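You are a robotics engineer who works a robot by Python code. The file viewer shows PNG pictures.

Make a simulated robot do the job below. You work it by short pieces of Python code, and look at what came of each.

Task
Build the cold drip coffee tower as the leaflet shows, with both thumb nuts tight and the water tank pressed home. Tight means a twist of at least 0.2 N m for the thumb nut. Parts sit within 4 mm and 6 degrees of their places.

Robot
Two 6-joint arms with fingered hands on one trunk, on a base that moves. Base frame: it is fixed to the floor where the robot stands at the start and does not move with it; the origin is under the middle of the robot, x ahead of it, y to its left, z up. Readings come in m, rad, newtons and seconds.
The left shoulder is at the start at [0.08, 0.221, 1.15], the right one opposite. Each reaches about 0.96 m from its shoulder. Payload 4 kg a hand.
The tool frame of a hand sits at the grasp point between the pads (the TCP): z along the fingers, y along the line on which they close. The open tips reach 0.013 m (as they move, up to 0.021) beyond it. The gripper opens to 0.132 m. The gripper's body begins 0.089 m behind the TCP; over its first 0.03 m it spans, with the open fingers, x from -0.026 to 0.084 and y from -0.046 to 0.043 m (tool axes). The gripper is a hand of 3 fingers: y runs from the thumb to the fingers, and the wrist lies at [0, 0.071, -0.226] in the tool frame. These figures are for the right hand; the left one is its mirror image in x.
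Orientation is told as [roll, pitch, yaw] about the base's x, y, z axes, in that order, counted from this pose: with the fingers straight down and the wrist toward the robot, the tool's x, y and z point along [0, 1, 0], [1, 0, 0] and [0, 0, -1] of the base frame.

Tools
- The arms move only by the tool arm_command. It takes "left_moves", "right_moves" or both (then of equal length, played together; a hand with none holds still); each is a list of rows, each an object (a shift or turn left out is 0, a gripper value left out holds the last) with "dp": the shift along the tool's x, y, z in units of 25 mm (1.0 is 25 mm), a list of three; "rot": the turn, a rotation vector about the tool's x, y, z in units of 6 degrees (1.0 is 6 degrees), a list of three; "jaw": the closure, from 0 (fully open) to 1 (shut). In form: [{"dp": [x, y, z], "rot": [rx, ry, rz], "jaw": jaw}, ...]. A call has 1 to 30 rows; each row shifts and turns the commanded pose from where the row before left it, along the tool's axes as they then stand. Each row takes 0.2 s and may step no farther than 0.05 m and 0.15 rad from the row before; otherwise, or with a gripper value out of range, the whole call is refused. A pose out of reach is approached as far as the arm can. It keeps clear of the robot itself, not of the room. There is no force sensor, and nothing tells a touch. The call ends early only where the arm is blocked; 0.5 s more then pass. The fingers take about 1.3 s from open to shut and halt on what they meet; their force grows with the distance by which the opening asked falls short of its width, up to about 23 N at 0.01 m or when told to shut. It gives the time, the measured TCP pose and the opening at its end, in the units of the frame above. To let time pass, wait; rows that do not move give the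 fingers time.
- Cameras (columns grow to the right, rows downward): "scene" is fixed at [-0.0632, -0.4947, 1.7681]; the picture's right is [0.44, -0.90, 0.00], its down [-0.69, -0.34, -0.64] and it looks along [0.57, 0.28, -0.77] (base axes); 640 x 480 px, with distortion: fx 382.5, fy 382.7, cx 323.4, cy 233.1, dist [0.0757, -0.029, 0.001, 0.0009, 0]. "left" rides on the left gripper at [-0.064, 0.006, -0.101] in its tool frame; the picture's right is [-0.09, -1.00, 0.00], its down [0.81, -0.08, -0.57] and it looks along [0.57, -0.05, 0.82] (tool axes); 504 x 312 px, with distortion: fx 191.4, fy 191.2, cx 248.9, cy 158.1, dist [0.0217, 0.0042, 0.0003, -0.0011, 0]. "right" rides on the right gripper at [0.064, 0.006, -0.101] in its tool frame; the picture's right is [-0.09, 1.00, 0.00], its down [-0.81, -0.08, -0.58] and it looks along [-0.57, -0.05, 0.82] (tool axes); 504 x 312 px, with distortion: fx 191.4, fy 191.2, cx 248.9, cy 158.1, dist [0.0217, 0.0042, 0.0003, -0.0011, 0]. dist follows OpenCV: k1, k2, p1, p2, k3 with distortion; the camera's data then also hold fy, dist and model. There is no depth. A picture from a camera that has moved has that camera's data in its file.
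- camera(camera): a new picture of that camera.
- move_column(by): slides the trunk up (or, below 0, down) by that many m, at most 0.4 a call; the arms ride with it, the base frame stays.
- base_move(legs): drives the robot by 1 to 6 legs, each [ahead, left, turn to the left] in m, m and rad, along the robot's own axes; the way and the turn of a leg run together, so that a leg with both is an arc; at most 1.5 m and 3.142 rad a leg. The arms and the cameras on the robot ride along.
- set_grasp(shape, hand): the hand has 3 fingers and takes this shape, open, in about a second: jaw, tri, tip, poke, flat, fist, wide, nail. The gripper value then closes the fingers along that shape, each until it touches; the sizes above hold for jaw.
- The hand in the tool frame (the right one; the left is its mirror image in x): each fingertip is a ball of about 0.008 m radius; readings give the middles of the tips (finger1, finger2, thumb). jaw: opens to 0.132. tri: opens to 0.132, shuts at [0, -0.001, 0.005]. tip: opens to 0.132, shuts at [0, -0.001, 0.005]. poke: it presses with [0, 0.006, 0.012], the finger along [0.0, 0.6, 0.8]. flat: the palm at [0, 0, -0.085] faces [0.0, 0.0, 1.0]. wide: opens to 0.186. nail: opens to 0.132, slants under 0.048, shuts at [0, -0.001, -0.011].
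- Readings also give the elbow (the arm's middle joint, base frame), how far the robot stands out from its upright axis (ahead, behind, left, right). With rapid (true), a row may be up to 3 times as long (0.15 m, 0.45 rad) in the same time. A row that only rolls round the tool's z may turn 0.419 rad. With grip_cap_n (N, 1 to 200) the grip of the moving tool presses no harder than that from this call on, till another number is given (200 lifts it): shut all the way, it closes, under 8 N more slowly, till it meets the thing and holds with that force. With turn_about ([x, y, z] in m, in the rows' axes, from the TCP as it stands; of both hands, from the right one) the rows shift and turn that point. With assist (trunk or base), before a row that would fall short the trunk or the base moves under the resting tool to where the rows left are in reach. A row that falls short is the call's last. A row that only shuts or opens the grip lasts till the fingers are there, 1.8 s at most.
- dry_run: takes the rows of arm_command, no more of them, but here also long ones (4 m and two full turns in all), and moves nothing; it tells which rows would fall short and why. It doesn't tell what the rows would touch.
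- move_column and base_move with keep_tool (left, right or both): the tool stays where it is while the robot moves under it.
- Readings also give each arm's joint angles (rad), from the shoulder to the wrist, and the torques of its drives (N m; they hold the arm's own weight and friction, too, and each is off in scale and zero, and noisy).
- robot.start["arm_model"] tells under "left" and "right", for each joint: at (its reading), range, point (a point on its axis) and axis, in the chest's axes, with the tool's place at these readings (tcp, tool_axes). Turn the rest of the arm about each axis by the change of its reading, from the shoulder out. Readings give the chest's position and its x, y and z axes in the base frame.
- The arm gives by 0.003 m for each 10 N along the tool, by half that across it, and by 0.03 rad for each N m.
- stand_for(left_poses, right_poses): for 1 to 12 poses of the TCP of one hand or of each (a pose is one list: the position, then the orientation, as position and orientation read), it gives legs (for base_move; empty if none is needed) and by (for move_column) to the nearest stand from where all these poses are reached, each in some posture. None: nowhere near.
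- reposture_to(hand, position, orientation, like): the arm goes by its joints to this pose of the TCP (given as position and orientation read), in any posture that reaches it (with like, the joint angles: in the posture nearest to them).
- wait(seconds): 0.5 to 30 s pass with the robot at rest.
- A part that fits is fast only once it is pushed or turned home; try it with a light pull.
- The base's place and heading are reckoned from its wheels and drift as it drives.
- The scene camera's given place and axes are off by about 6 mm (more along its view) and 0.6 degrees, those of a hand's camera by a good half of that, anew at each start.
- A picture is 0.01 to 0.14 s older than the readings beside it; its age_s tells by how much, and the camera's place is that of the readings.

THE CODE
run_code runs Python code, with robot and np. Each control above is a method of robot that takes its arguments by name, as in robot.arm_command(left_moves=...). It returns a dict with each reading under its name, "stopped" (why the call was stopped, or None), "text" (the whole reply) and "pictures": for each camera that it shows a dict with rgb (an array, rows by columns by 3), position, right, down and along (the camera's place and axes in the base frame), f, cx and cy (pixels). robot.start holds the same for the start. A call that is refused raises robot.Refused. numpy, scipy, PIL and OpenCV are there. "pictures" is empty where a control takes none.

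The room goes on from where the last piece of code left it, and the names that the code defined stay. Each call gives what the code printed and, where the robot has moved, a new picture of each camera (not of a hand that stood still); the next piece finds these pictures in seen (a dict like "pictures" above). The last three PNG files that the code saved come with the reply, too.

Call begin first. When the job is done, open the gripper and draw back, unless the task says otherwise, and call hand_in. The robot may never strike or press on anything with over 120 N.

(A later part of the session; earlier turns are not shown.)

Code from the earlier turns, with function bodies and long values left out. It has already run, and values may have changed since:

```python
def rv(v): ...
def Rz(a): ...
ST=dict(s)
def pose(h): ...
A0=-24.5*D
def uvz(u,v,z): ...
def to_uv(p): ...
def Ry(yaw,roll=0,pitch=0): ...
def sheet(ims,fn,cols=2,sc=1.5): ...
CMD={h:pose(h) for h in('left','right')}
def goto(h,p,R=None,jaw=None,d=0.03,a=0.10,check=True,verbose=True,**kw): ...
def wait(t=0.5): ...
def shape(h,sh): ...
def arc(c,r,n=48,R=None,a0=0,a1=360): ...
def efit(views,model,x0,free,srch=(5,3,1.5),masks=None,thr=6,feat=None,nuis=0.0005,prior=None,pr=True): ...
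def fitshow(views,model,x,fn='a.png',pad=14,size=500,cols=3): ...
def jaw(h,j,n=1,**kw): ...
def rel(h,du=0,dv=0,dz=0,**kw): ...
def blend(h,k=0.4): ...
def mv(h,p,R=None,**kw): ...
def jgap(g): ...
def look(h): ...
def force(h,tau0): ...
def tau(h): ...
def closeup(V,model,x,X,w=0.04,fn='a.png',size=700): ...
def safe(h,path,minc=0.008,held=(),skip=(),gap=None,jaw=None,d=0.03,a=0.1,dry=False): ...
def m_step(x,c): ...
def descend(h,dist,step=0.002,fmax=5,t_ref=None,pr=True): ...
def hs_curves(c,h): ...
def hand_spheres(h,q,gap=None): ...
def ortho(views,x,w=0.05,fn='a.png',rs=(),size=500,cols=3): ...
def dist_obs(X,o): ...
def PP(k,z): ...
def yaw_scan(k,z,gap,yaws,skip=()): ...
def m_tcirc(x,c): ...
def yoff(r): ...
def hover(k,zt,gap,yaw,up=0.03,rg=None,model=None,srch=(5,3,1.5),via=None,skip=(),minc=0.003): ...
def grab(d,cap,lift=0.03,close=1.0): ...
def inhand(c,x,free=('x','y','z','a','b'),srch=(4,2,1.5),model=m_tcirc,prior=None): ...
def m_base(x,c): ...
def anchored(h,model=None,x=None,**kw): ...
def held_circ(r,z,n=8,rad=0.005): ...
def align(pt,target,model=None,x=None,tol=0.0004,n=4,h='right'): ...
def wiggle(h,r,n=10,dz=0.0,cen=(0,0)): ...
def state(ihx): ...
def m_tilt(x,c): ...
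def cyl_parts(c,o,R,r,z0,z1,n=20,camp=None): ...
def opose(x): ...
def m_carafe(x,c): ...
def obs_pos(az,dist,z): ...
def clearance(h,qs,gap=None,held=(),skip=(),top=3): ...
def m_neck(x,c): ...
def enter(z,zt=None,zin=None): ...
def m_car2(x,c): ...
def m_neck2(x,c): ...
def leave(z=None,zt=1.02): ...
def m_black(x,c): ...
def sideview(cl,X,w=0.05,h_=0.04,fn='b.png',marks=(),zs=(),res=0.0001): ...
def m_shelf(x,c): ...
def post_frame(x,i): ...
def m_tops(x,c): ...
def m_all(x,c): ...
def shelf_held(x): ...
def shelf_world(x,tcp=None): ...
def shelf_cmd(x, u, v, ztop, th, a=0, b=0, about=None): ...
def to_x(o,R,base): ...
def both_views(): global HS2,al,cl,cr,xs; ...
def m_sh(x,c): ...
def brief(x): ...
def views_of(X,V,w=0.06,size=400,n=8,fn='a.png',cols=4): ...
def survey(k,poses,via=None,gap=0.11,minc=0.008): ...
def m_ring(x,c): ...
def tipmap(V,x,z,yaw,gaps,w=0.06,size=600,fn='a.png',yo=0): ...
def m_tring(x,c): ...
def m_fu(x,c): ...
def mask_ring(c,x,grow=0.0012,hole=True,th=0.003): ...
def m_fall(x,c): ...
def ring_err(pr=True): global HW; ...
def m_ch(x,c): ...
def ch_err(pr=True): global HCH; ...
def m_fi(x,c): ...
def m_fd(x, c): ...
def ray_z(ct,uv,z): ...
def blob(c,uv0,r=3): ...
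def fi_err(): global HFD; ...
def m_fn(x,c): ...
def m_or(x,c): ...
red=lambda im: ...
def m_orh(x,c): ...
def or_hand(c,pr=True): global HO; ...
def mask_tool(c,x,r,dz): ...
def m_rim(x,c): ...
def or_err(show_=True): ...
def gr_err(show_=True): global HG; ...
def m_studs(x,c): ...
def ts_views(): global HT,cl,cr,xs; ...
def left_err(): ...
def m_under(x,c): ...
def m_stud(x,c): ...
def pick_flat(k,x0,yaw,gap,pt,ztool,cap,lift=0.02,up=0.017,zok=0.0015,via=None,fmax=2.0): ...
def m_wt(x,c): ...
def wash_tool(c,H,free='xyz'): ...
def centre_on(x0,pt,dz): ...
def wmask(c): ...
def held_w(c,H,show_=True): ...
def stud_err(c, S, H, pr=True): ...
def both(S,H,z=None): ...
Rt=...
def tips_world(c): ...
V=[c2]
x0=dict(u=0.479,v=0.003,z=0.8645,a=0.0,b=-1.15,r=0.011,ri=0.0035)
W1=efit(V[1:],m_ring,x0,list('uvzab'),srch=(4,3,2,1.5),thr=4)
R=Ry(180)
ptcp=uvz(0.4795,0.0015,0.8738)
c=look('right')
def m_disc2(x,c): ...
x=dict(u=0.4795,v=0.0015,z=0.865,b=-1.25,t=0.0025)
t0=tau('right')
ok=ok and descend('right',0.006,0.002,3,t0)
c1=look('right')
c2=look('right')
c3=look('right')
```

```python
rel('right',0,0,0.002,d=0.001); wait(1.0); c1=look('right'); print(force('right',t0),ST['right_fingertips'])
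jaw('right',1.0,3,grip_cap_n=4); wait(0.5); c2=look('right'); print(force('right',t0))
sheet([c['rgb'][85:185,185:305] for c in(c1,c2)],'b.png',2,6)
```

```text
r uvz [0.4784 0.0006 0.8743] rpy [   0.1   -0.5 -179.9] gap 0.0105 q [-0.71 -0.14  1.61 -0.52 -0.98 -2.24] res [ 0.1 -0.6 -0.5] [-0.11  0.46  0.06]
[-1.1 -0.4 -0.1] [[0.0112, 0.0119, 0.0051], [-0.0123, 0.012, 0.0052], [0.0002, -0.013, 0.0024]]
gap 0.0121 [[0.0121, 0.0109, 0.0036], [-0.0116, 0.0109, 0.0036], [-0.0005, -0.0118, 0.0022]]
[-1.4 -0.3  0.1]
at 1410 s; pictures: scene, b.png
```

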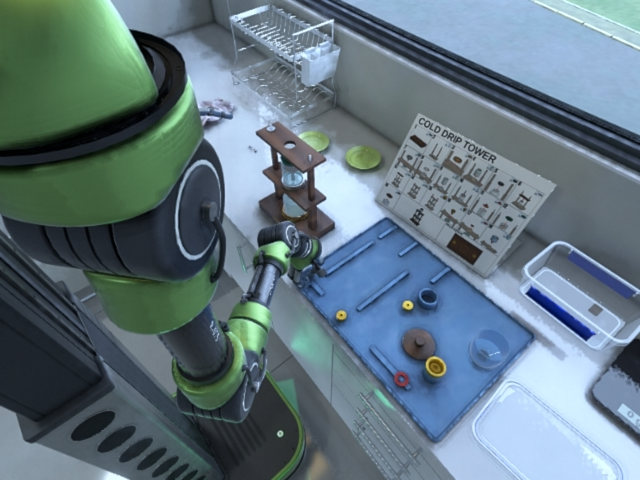

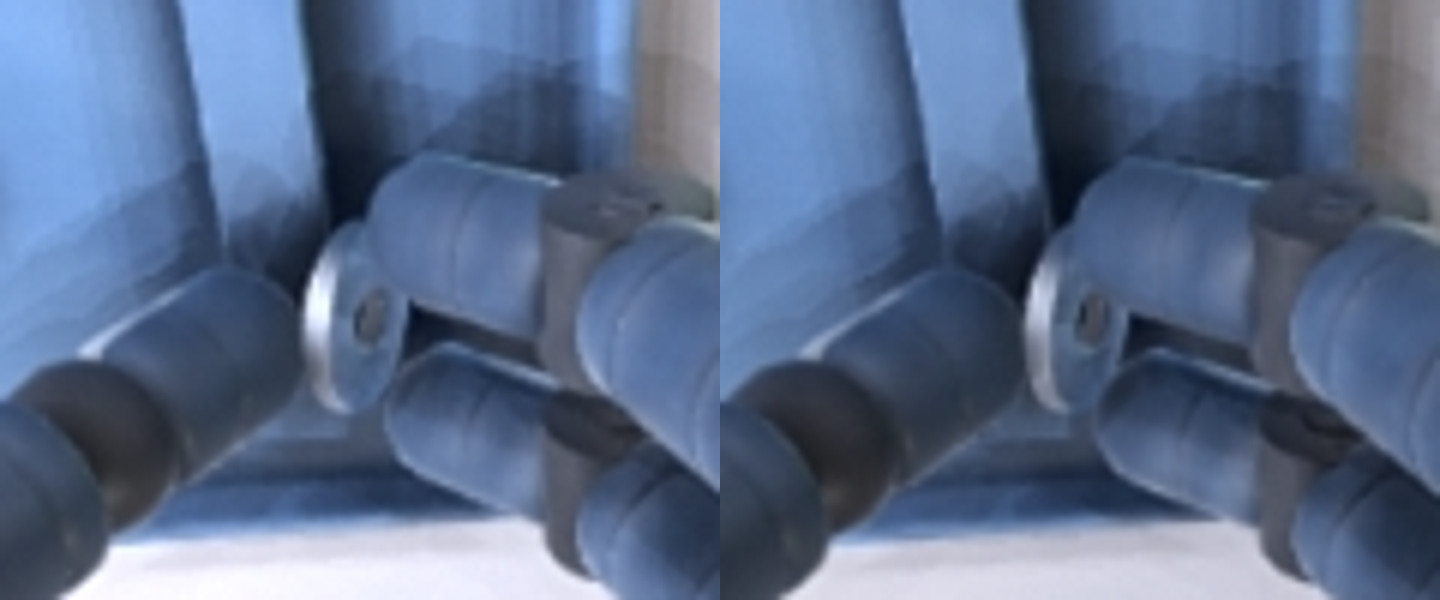

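```python
rel('right',0,0,0.010,d=0.004); wait(0.8); c3=look('right'); print(ST['right_fingertips'])
sheet([c['rgb'][85:185,185:305] for c in(c2,c3)],'b.png',2,6)
```

```text
r uvz [0.4774 0.0002 0.8847] rpy [   0.1   -0.4 -179.9] gap 0.0 q [-0.71 -0.15  1.65 -0.52 -1.   -2.26] res [-0.9 -1.  -0.1] [-0.11  0.4   0.12]
[[0.0126, 0.0041, 0.0052], [-0.0121, 0.0041, 0.0051], [0.0003, -0.005, 0.0031]]
at 1414 s; pictures: scene, right, b.png
```

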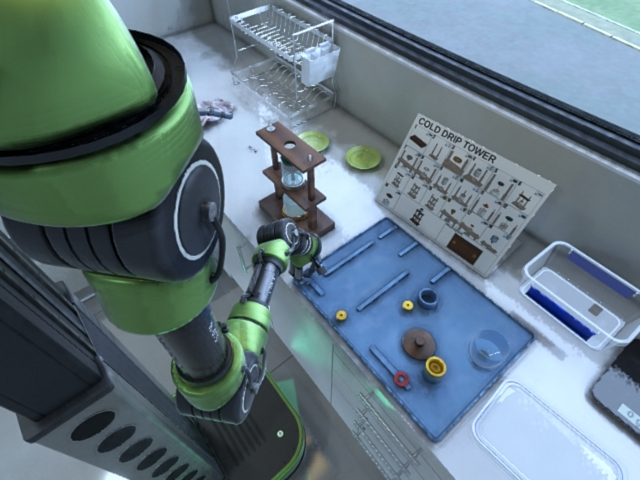

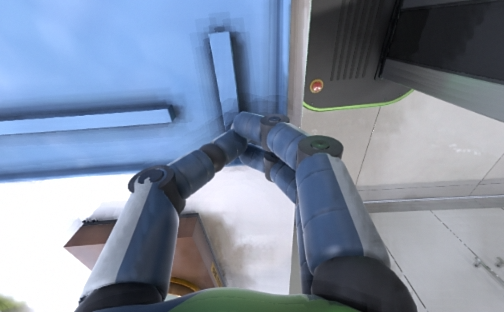

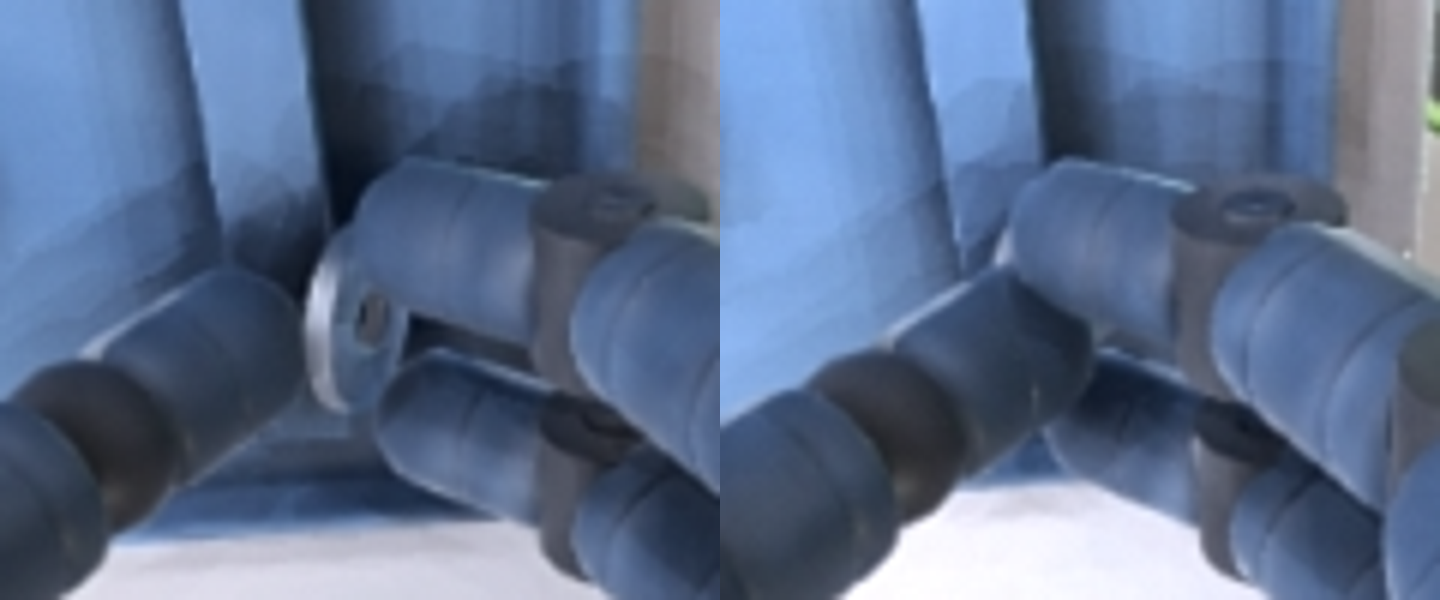

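```python
jaw('right',jgap(0.024),3); wait(0.5); c=look('right'); print(tips_world(c))
x=dict(u=0.478,v=0.0012,z=0.864,b=-1.2,t=0.003)
closeup([c],m_disc2,x,uvz(0.4795,0.0015,0.865),0.025,'a.png',700)
```

```text
gap 0.0235 [[0.0117, 0.019, 0.0057], [-0.0117, 0.0204, 0.0064], [0.0002, -0.0206, 0.0048]]
[[ 0.4578 -0.0114  0.8802]
 [ 0.4577  0.0121  0.8784]
 [ 0.4987  0.0003  0.8797]]
at 1416 s; pictures: scene, right, a.png
```

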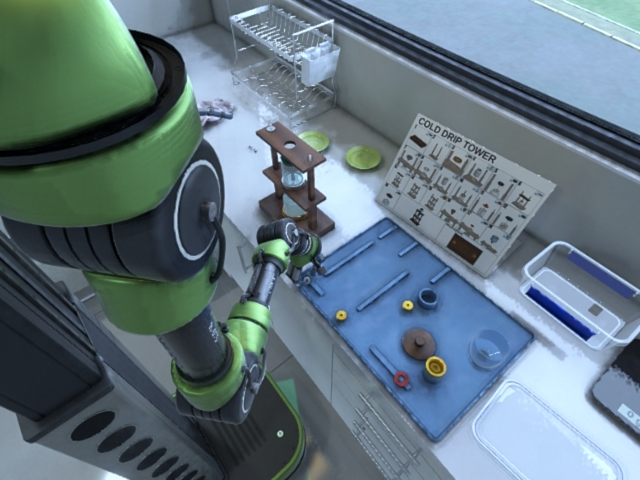

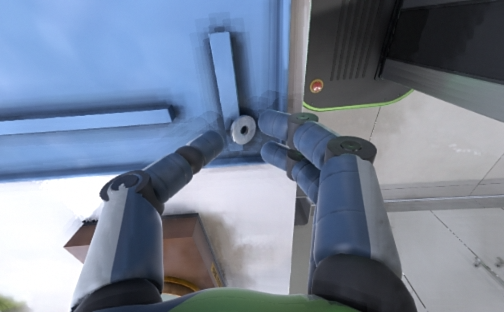

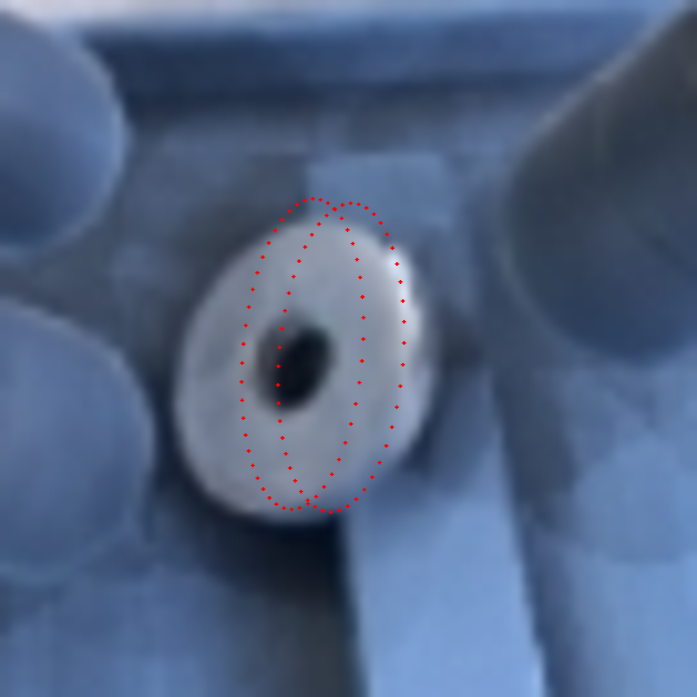

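```python
x0=dict(u=0.477,v=0.001,z=0.8615,a=0.0,b=-0.7,r=0.011,ri=0.0035)
W1=efit([c],m_ring,x0,list('uvb'),srch=(3,2,1.5),thr=4)
ptcp=uvz(0.4785,W1['v']+0.0005,0.8720)
goto('right',ptcp+[0,0,0.014],Rt,d=0.008,jaw=jgap(0.021)); wait(0.6); blend('right'); t0=tau('right')
ok=descend('right',0.014,0.0035,3,t0); c1=look('right'); print(tips_world(c1))
jaw('right',jgap(0.012),3,grip_cap_n=3); wait(0.5); c2=look('right'); print(force('right',t0)); print(tips_world(c2))
sheet([c['rgb'][85:185,185:305] for c in(c1,c2)],'b.png',2,6)
```

```text
{'u': 0.4762, 'v': 0.0019, 'b': -0.6589} n [70] mad [0.15]
r uvz [0.4778 0.0026 0.8842] rpy [   0.    10.3 -179.9] gap 0.0225 q [-0.8  -0.21  1.66 -0.77 -0.92 -2.02] res [-0.7  0.2 -1.8] [ 0.   -0.26  0.06]
down 3.5 z 0.8831 F [-0.8 -0.1  2.1] res [0.4 0.5 1.4]
down 7.0 z 0.8791 F [-0.3 -0.   0.7] res [0.1 0.4 0.9]
down 10.5 z 0.8755 F [ 0.1 -0.4 -0.2] res [0.7 1.  0.8]
down 14.0 z 0.8714 F [ 0.3 -0.2 -0.9] res [ 0.6 -1.4  0.2]
[[ 0.4619 -0.0109  0.8638]
 [ 0.4616  0.013   0.8639]
 [ 0.4993  0.001   0.8716]]
gap 0.013 [[0.0122, 0.014, 0.0057], [-0.0125, 0.014, 0.0058], [0.0002, -0.0148, 0.0042]]
[-0.2 -0.2  1.1]
[[ 0.4658 -0.0111  0.8634]
 [ 0.4658  0.0136  0.8633]
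 [ 0.4948  0.0015  0.8695]]
at 1424 s; pictures: scene, right, b.png
```

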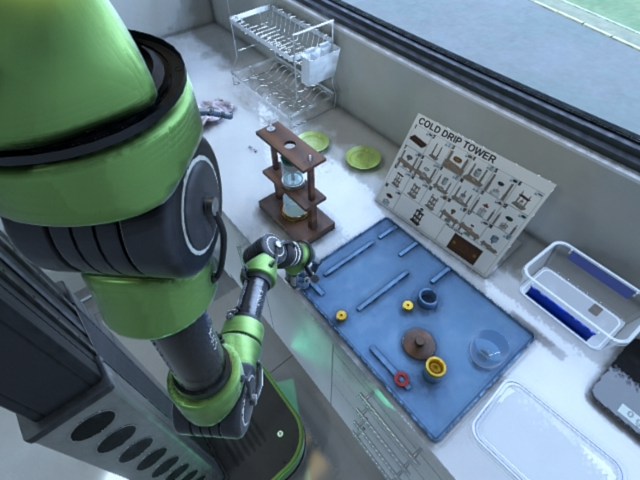

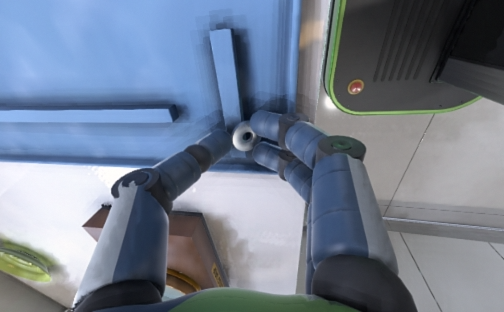

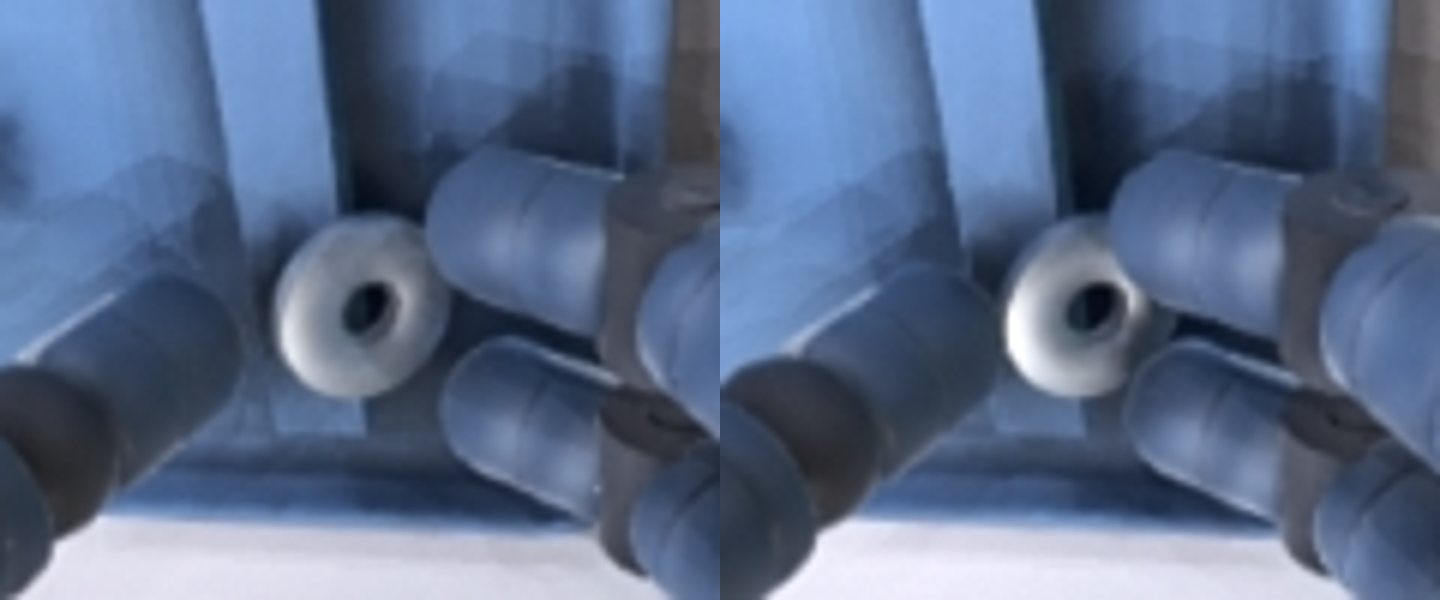

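```python
cs=[]
for i in range(3):
    rel('right',-0.0002,-0.008,0,d=0.003,verbose=False); wait(0.5); cs.append(look('right')); print(to_uv(pose('right')[0]),force('right',t0),ST['right_fingertips'])
sheet([c['rgb'][85:185,185:305] for c in cs],'b.png',3,5)
```

```text
[ 0.4776 -0.0055  0.8716] [-0.6 -0.2  0.5] [[0.0122, 0.014, 0.0057], [-0.0125, 0.014, 0.0058], [-0.0004, -0.0156, 0.0049]]
[ 0.4774 -0.0147  0.8715] [ 0.3  0.1 -0.3] [[0.0122, 0.014, 0.0057], [-0.0125, 0.014, 0.0058], [-0.0004, -0.0156, 0.0049]]
[ 0.4777 -0.0211  0.8721] [-0.2 -0.2  0. ] [[0.0122, 0.014, 0.0057], [-0.0125, 0.014, 0.0058], [-0.0004, -0.0156, 0.0049]]
at 1429 s; pictures: scene, right, b.png
```

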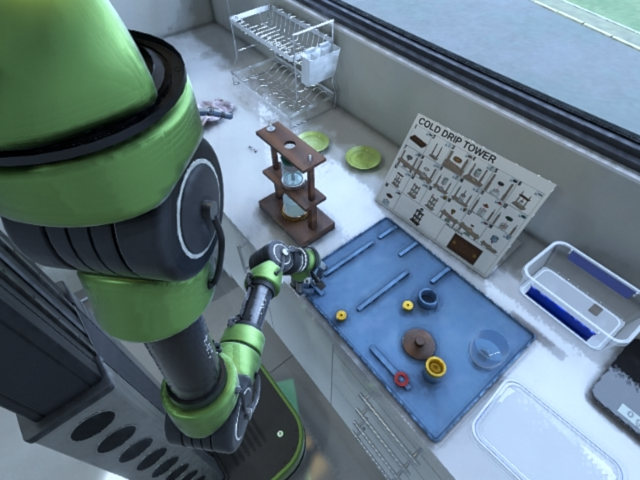

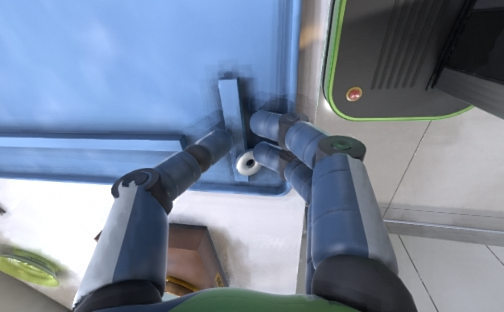

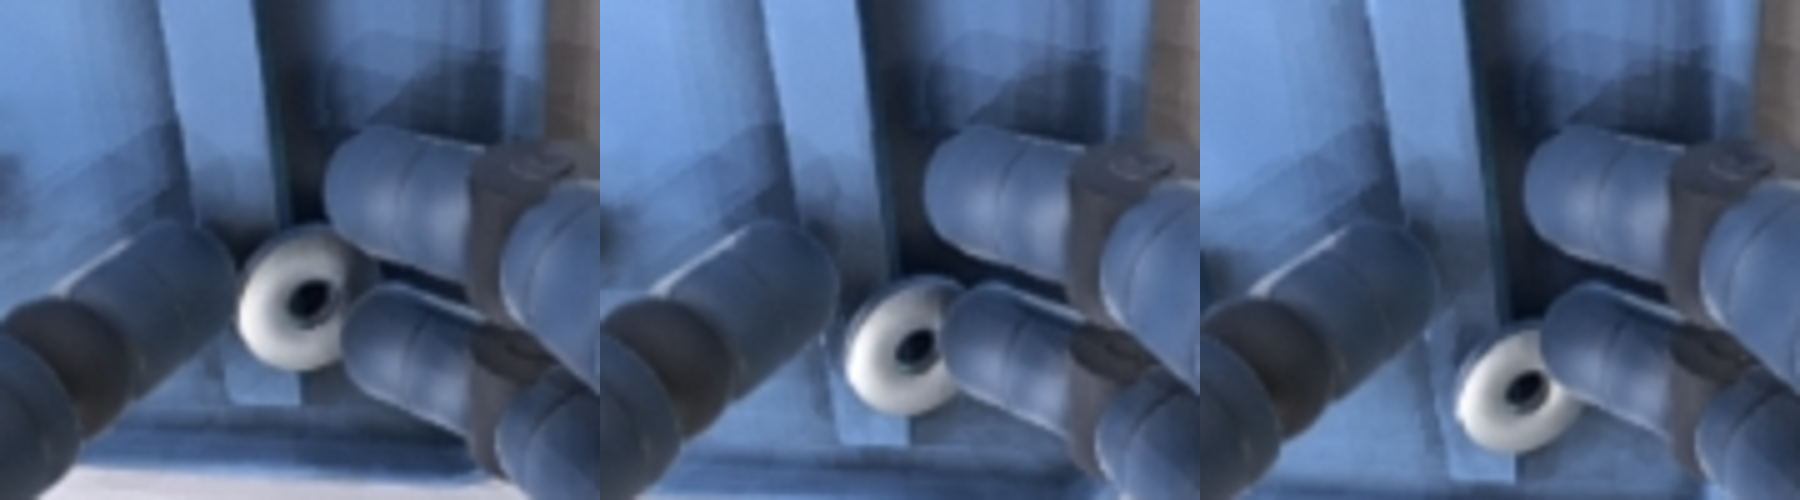

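```python
rel('right',0,0,0.008,d=0.004,verbose=False); jaw('right',jgap(0.021),2); goto('right',uvz(0.4785,0.0015,0.884),d=0.008); wait(0.6); blend('right'); c=look('right')
W1=efit([c],m_ring,W1,list('uvb'),srch=(4,3,2,1.5),thr=4); fitshow([c],m_ring,W1,'a.png',pad=30)
d=uvz(0.4785,W1['v'],0)-c['tcp'][0]; d[2]=0; goto('right',CMD['right'][0]+d*0.8,verbose=False); t0=tau('right')
ok=descend('right',to_uv(CMD['right'][0])[2]-0.8715,0.0035,3,t0); c1=look('right')
jaw('right',1.0,3,grip_cap_n=3); wait(0.5); c2=look('right'); print(force('right',t0)); print(tips_world(c2))
rel('right',0,-0.008,0,d=0.003,verbose=False); wait(0.5); c3=look('right'); print(to_uv(pose('right')[0]),force('right',t0),ST['right_fingertips'])
sheet([c['rgb'][85:185,185:305] for c in(c1,c2,c3)],'b.png',3,5)
```

```text
gap 0.0205 [[0.0117, 0.0174, 0.0053], [-0.0121, 0.0186, 0.0045], [0.0, -0.0202, 0.0038]]
r uvz [0.4788 0.0013 0.8843] rpy [   0.    10.3 -179.9] gap 0.0205 q [-0.8  -0.22  1.66 -0.77 -0.92 -2.02] res [ 0.3 -0.2  0.3] [ 0.   -0.15  0.03]
{'u': 0.4763, 'v': 0.0001, 'b': -0.64} n [38] mad [0.13]
down 3.5 z 0.8806 F [-0.2  0.1 -0.3] res [-0.5 -0.8  0. ]
down 7.0 z 0.8772 F [ 0.3  0.2 -1.1] res [-0.8 -0.6  0.1]
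down 10.5 z 0.8737 F [ 0.3 -0.  -1. ] res [ 0.4 -0.6  0.1]
down 12.6 z 0.8713 F [ 0.3 -0.2 -2.9] res [ 0.7 -0.9 -0.2]
gap 0.0074 [[0.0126, 0.0121, 0.0052], [-0.0119, 0.012, 0.0047], [-0.0001, -0.0119, 0.0041]]
[-0.2 -0.1 -2.5]
[[ 0.4672 -0.0118  0.8651]
 [ 0.4679  0.0121  0.8656]
 [ 0.4913  0.0003  0.8705]]
[ 0.4775 -0.008   0.873 ] [ 0.8 -1.5 -3.7] [[0.012, 0.0128, 0.0051], [-0.0119, 0.012, 0.0047], [-0.0001, -0.0119, 0.0041]]
at 1441 s; pictures: scene, right, a.png, b.png
```

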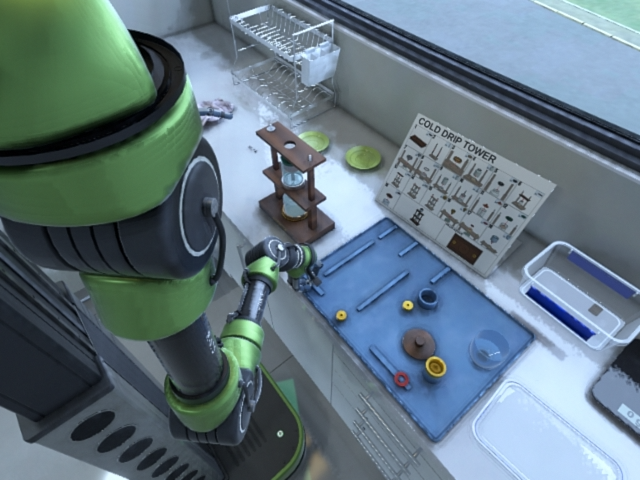

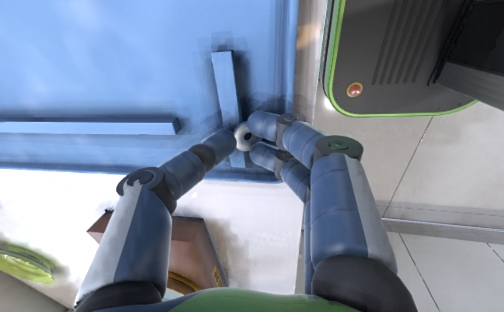

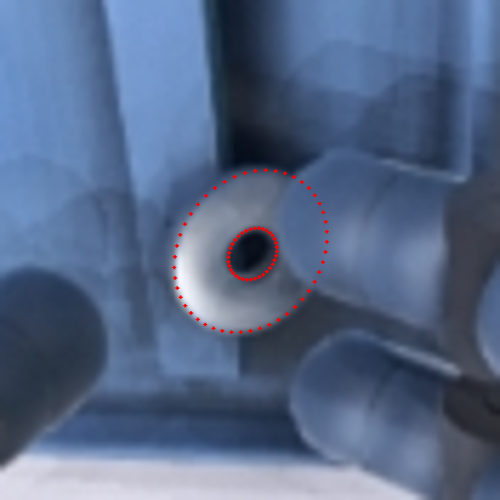

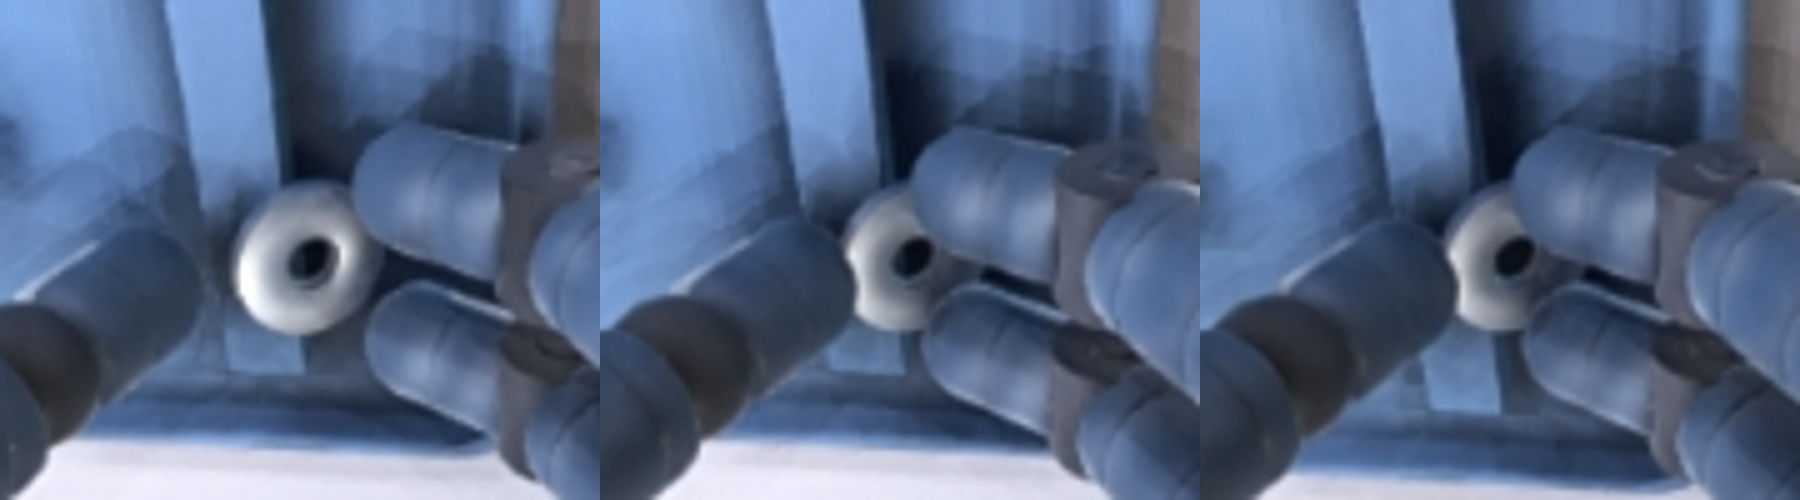

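```python
cs=[]
for i in range(6):
    rel('right',0,-0.008,0,d=0.004,verbose=False); wait(0.5); cs.append(look('right')); F=force('right',t0); print(to_uv(pose('right')[0]),F,ST['right_fingertips'])
    if abs(F[1])>5 or ST['right_fingertips'][0][1]<0.008: break
sheet([c['rgb'][85:185,185:305] for c in cs],'b.png',3,5)
```

```text
[ 0.4764 -0.0145  0.8725] [ 1.6 -1.  -4.2] [[0.012, 0.0128, 0.0051], [-0.0119, 0.012, 0.0047], [-0.0001, -0.0119, 0.0041]]
[ 0.4778 -0.0229  0.8718] [ 0.6 -1.3 -4. ] [[0.012, 0.0128, 0.0051], [-0.0119, 0.012, 0.0047], [-0.0001, -0.0119, 0.0041]]
[ 0.4767 -0.0324  0.8737] [ 1.3 -1.1 -2.6] [[0.012, 0.0128, 0.0051], [-0.0119, 0.012, 0.0047], [-0.0001, -0.0119, 0.0041]]
[ 0.4766 -0.0392  0.8724] [ 0.2 -1.1 -3.4] [[0.012, 0.0128, 0.0051], [-0.0119, 0.012, 0.0047], [-0.0001, -0.0119, 0.0041]]
[ 0.4765 -0.0481  0.8711] [ 0.4 -1.5 -2.9] [[0.012, 0.0128, 0.0051], [-0.0119, 0.012, 0.0047], [-0.0001, -0.0119, 0.0041]]
[ 0.4778 -0.0561  0.8719] [-0.5 -1.2 -2.2] [[0.012, 0.0128, 0.0051], [-0.0119, 0.012, 0.0047], [-0.0001, -0.0119, 0.0041]]
at 1449 s; pictures: scene, right, b.png
```

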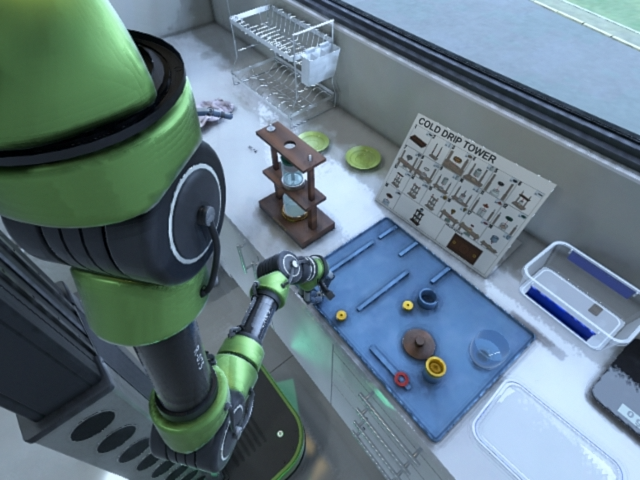

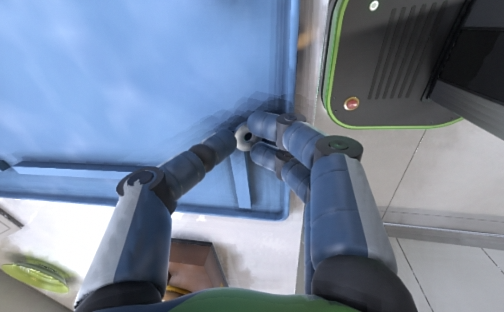

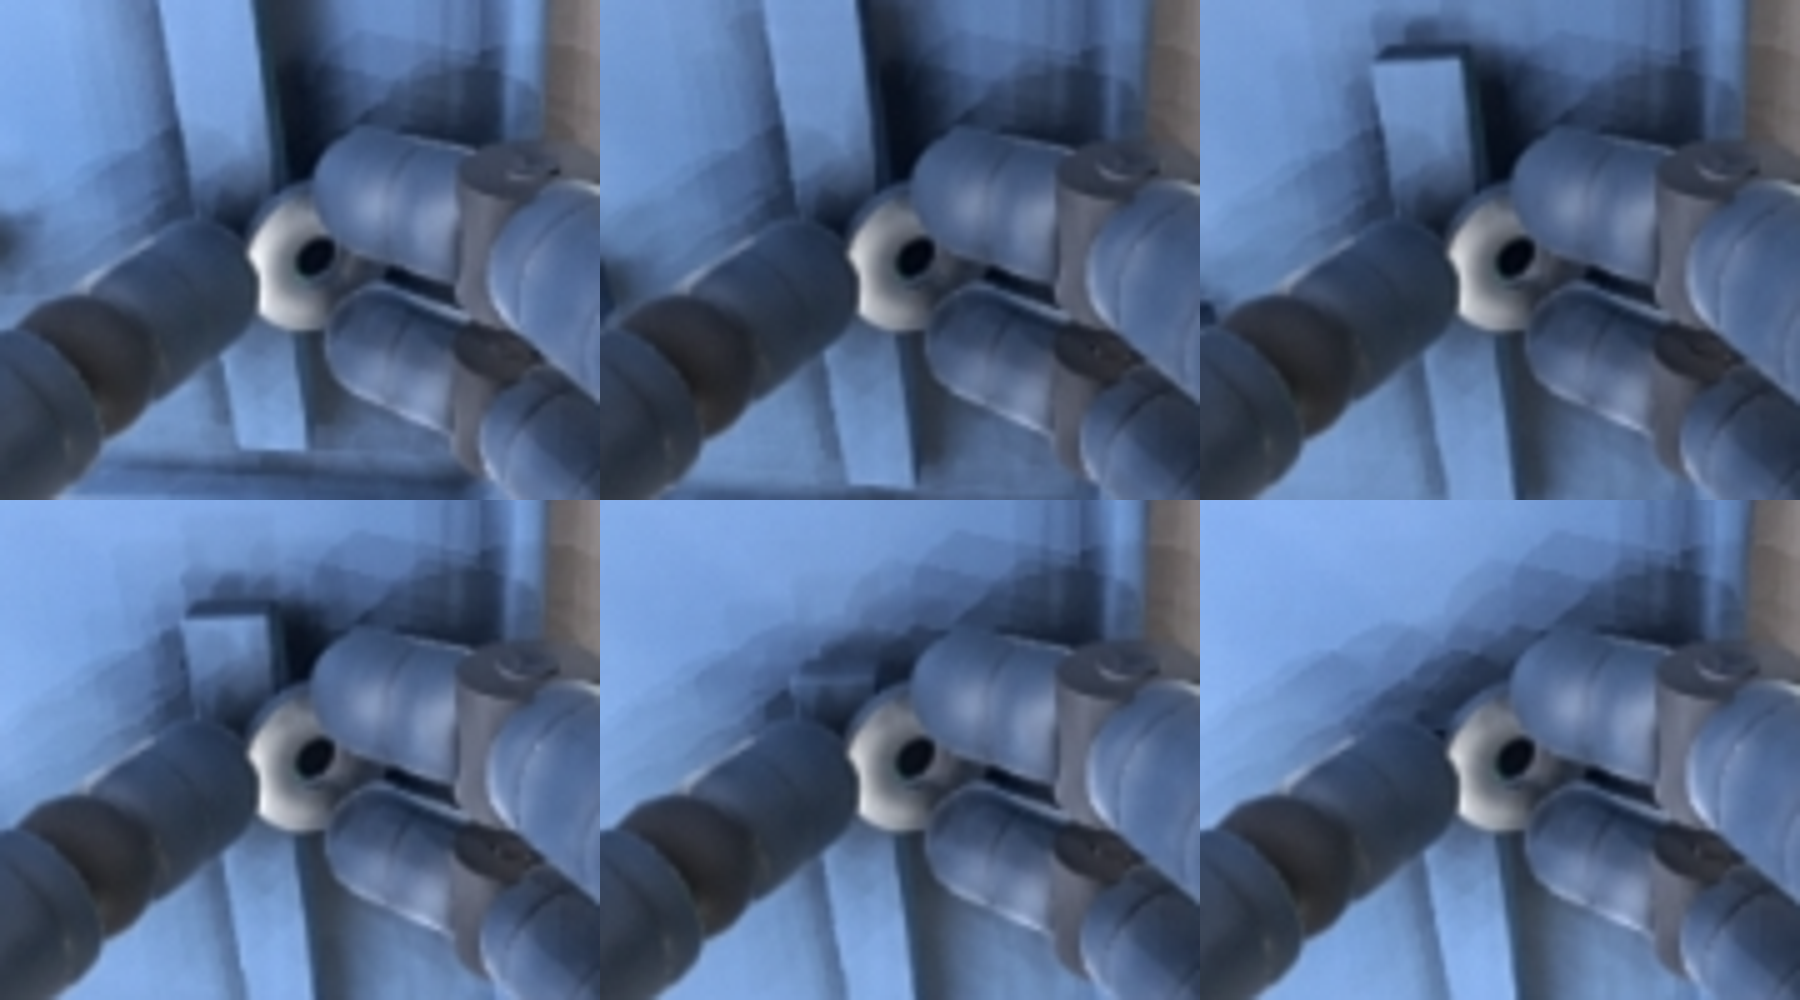

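```python
cs=[]
for du,dv in [(0,-0.008),(0,-0.008),(0,-0.016),(0.012,0),(0.025,0),(0.03,0)]:
    rel('right',du,dv,0,d=0.004,verbose=False); wait(0.5); cs.append(look('right')); F=force('right',t0); print(to_uv(pose('right')[0]),F,ST['right_fingertips'])
    if np.hypot(F[0],F[1])>5 or ST['right_fingertips'][0][1]<0.008: break
sheet([c['rgb'][85:185,185:305] for c in cs],'b.png',3,5)
```

```text
[ 0.4761 -0.0632  0.872 ] [ 0.5  0.2 -2.8] [[0.012, 0.0128, 0.0051], [-0.0119, 0.012, 0.0055], [-0.0001, -0.0119, 0.0041]]
[ 0.4769 -0.0719  0.8728] [-0.6 -0.4 -1.6] [[0.012, 0.0128, 0.0051], [-0.0119, 0.012, 0.0055], [-0.0001, -0.0119, 0.0041]]
[ 0.4773 -0.0886  0.8727] [-0.4 -0.6 -2.6] [[0.012, 0.0128, 0.0051], [-0.0119, 0.012, 0.0055], [-0.0001, -0.0119, 0.0041]]
[ 0.4899 -0.0882  0.872 ] [ 0.5  0.5 -1.7] [[0.012, 0.0128, 0.0051], [-0.0124, 0.0127, 0.0058], [-0.0001, -0.0119, 0.0041]]
[ 0.5139 -0.0881  0.8706] [ 1.6  1.2 -2.3] [[0.012, 0.0128, 0.0051], [-0.0124, 0.0127, 0.0058], [-0.0001, -0.0119, 0.0041]]
[ 0.5447 -0.0872  0.8713] [ 2.4  0.9 -2.8] [[0.012, 0.0128, 0.0051], [-0.0124, 0.0127, 0.0058], [-0.0001, -0.0119, 0.0041]]
at 1460 s; pictures: scene, right, b.png
```

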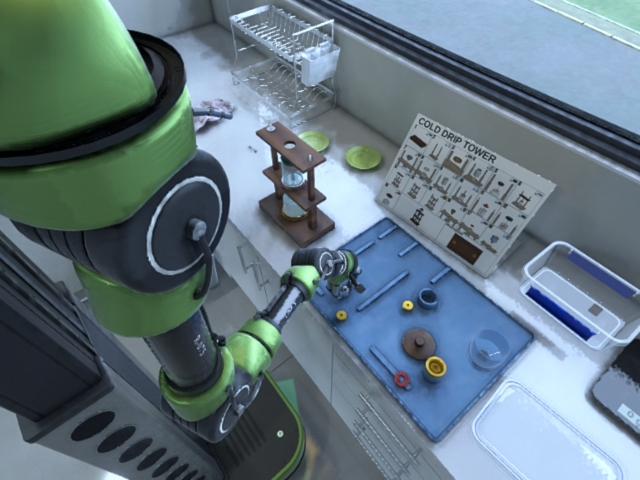

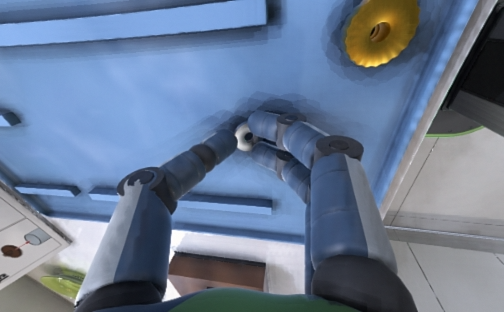

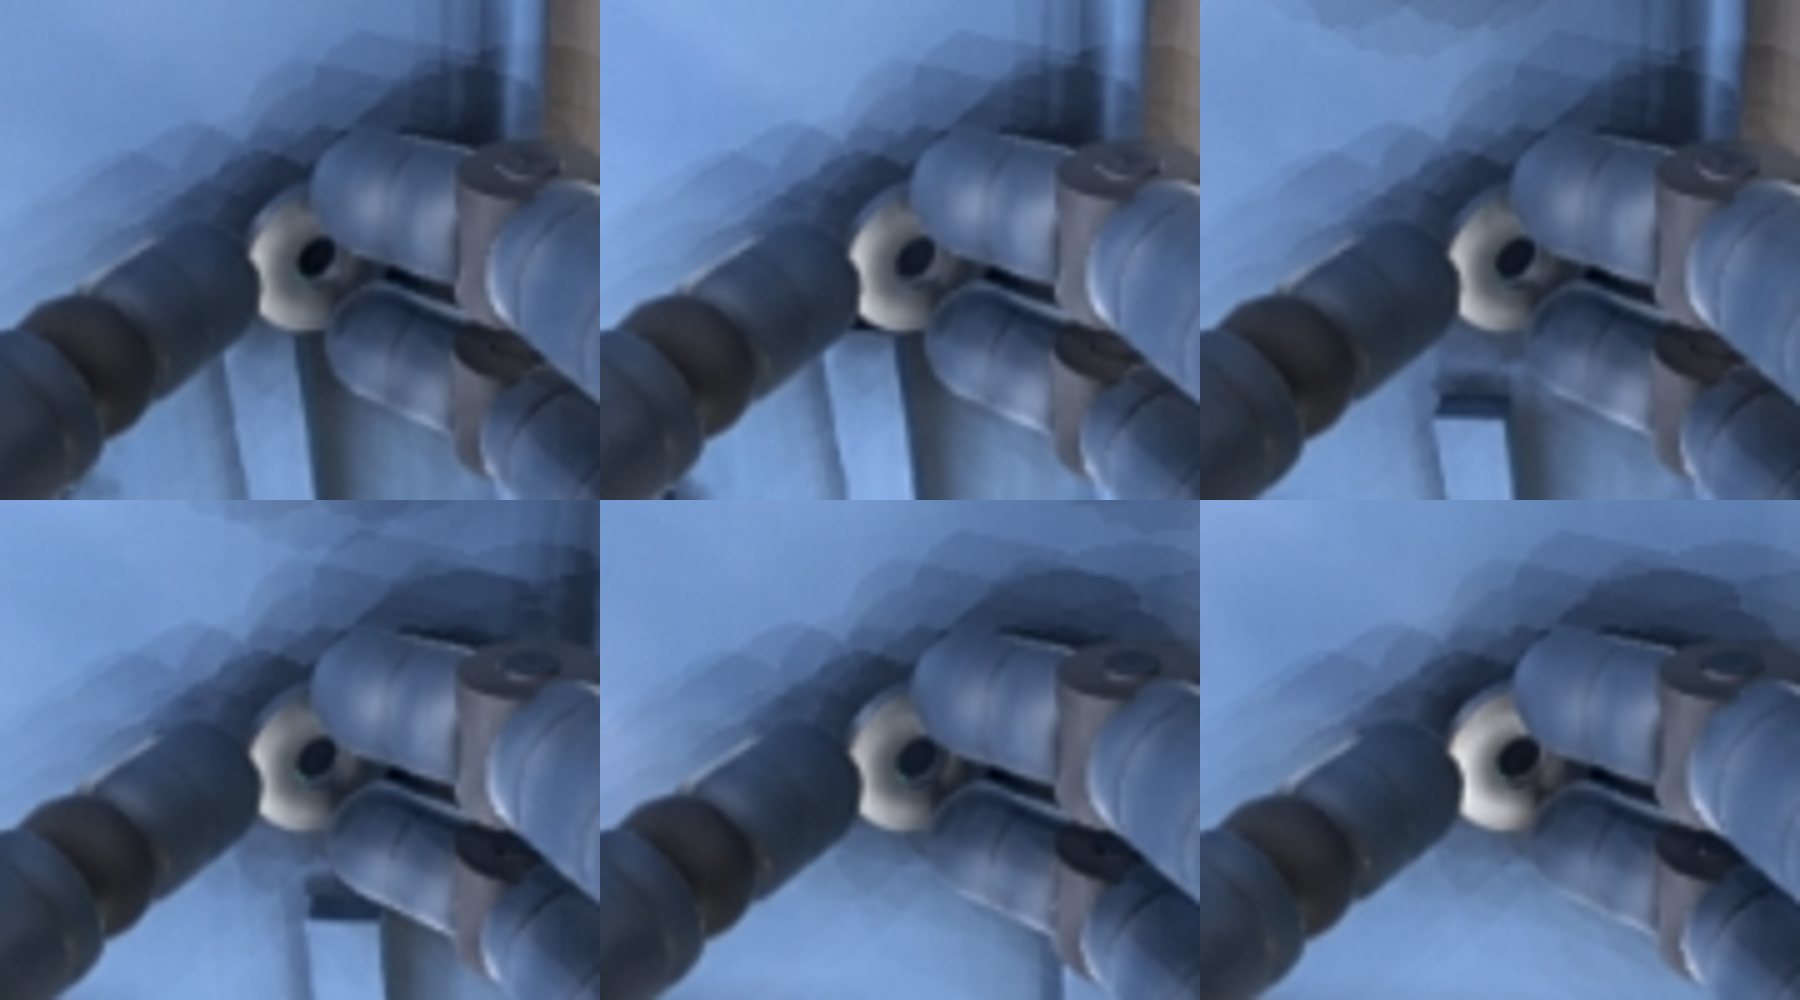

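```python
rel('right',0.008,0.003,0.0005,d=0.004,verbose=False); jaw('right',jgap(0.024),3); jaw('right',jgap(0.04),3); wait(0.5)
rel('right',0,0,0.03,d=0.01,verbose=False); mv('right',uvz(0.553,-0.085,0.9),Ry(178)); wait(0.5); c2=look('right')
x0=dict(u=0.553,v=-0.085,z=0.856,r=0.011,ri=0.0035)
W1=efit([c2],m_ring,x0,['u','v'],srch=(7,4,3,1.5),thr=4); fitshow([c2],m_ring,W1,'a.png',pad=30)
```

```text
gap 0.0228 [[0.0124, 0.019, 0.0052], [-0.0125, 0.0204, 0.0045], [0.0004, -0.0205, 0.0038]]
gap 0.0393 [[0.0122, 0.0295, 0.005], [-0.0119, 0.0297, 0.0054], [0.0007, -0.0287, 0.0051]]
r uvz [ 0.5524 -0.0854  0.9003] rpy [  0.1   0.  178. ] gap 0.0398 q [-0.38 -0.11  1.66 -0.33 -0.92 -2.61] res [-0.6 -0.4  0.3] [-0.06  0.   -0.  ]
{'u': 0.5523, 'v': -0.0848} n [84] mad [0.12]
at 1467 s; pictures: scene, right, a.png
```

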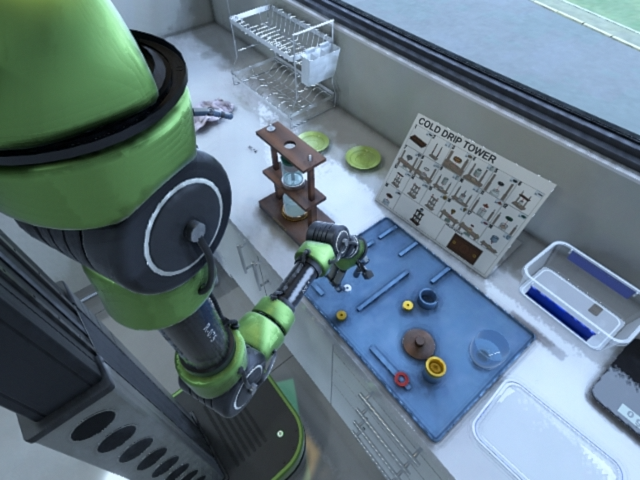

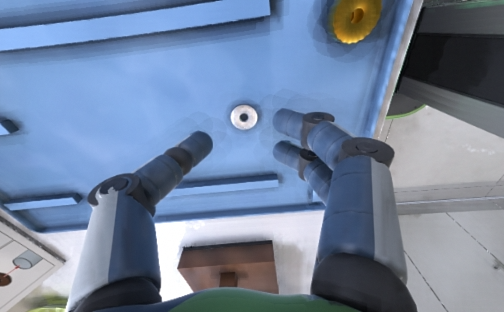

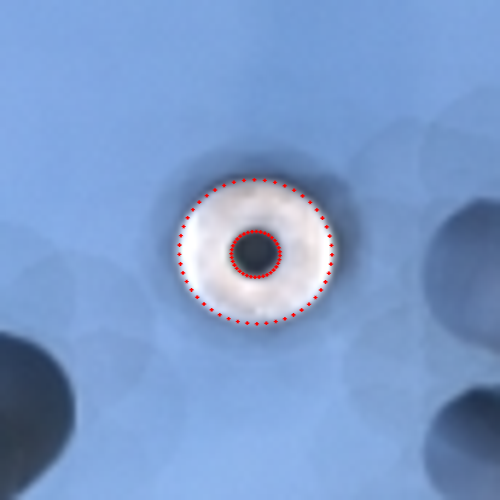

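```python
shape('right','nail'); jaw('right',jgap(0.032),3,grip_cap_n=5)
goto('right',uvz(W1['u'],W1['v'],0.875),Ry(178),d=0.01); wait(0.6)
pt=np.array([0,0.0,0])
centre_on(W1,pt,-0.007); centre_on(W1,pt,-0.005); centre_on(W1,pt,-0.003)
t0=tau('right'); ok=descend('right',0.0105,0.0015,3.0,t0); c1=look('right')
H=wash_tool(c1,dict(x=0,y=0,z=-0.002,r=0.011,ri=0.0035,a=0,b=0))
if abs(H['x'])<0.0015 and H['z']<-0.0024:
    jaw('right',1.0,4,grip_cap_n=5); wait(0.5); c2=look('right'); print(force('right',t0))
    rel('right',0,0,0.02,d=0.006); wait(0.5); c3=look('right'); print(ST['right_fingertips'])
    sheet([c['rgb'][105:205,185:305] for c in(c1,c2,c3)],'b.png',3,5)
```

```text
nail 0.1322 [[0.0119, 0.0727, 0.0059], [-0.0114, 0.0724, 0.0057], [0.0002, -0.0728, 0.0051]]
gap 0.0323 [[0.0124, 0.0242, -0.0108], [-0.0123, 0.0226, -0.0118], [0.0008, -0.025, -0.0114]]
r uvz [ 0.5526 -0.0864  0.8746] rpy [  0.1   0.  178. ] gap 0.0317 q [-0.38 -0.09  1.57 -0.35 -0.85 -2.58] res [ 0.3 -1.7 -0.4] [-0.06  0.   -0.  ]
{'u': 0.5525, 'v': -0.0857, 'z': 0.8558} n [84] mad [0.13]
[-0.1468  0.8714  0.    ]
{'u': 0.5519, 'v': -0.0852, 'z': 0.8557} n [84] mad [0.14]
[-0.7271 -0.0377  0.    ]
{'u': 0.5516, 'v': -0.0854, 'z': 0.8558} n [84] mad [0.13]
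[0.4989 0.3371 0.    ]
down 1.5 z 0.8585 F [-0.  -0.2  0.9] res [-0.6 -0.5 -0. ]
down 3.0 z 0.8575 F [-0.3 -0.1  0.4] res [ 1.2 -1.9  0.5]
down 4.5 z 0.8555 F [-0.4 -0.   0.5] res [ 0.6 -1.4 -0. ]
down 6.0 z 0.8542 F [-0.1 -0.3  0.1] res [ 0.6 -2.2  0.2]
down 7.5 z 0.8524 F [-0.2  0.1 -0.2] res [-0.2 -1.8 -0.1]
down 9.0 z 0.8517 F [-1.   0.6 -2.1] res [ 0.3 -0.2  0.7]
down 10.5 z 0.8519 F [-1.5  1.4 -3.7] res [ 0.3 -0.2  2.4]
{'x': 0.0004, 'y': 0.0005, 'z': -0.0037} n [84] mad [0.15]
gap 0.0097 [[0.0125, 0.0112, -0.0106], [-0.0117, 0.0115, -0.0109], [-0.0003, -0.0135, -0.0131]]
[-0.6 -0.3 -4.4]
r uvz [ 0.5513 -0.0841  0.8692] rpy [ -0.1  -0.1 178.1] gap 0.0088 q [-0.38 -0.09  1.55 -0.36 -0.84 -2.56] res [-0.7 -0.2 -0.3] [0.06 0.06 0.11]
[[0.0125, 0.0112, -0.0106], [-0.0117, 0.0115, -0.0109], [0.0001, -0.0142, -0.0122]]
at 1489 s; pictures: scene, right, c.png, b.png
```

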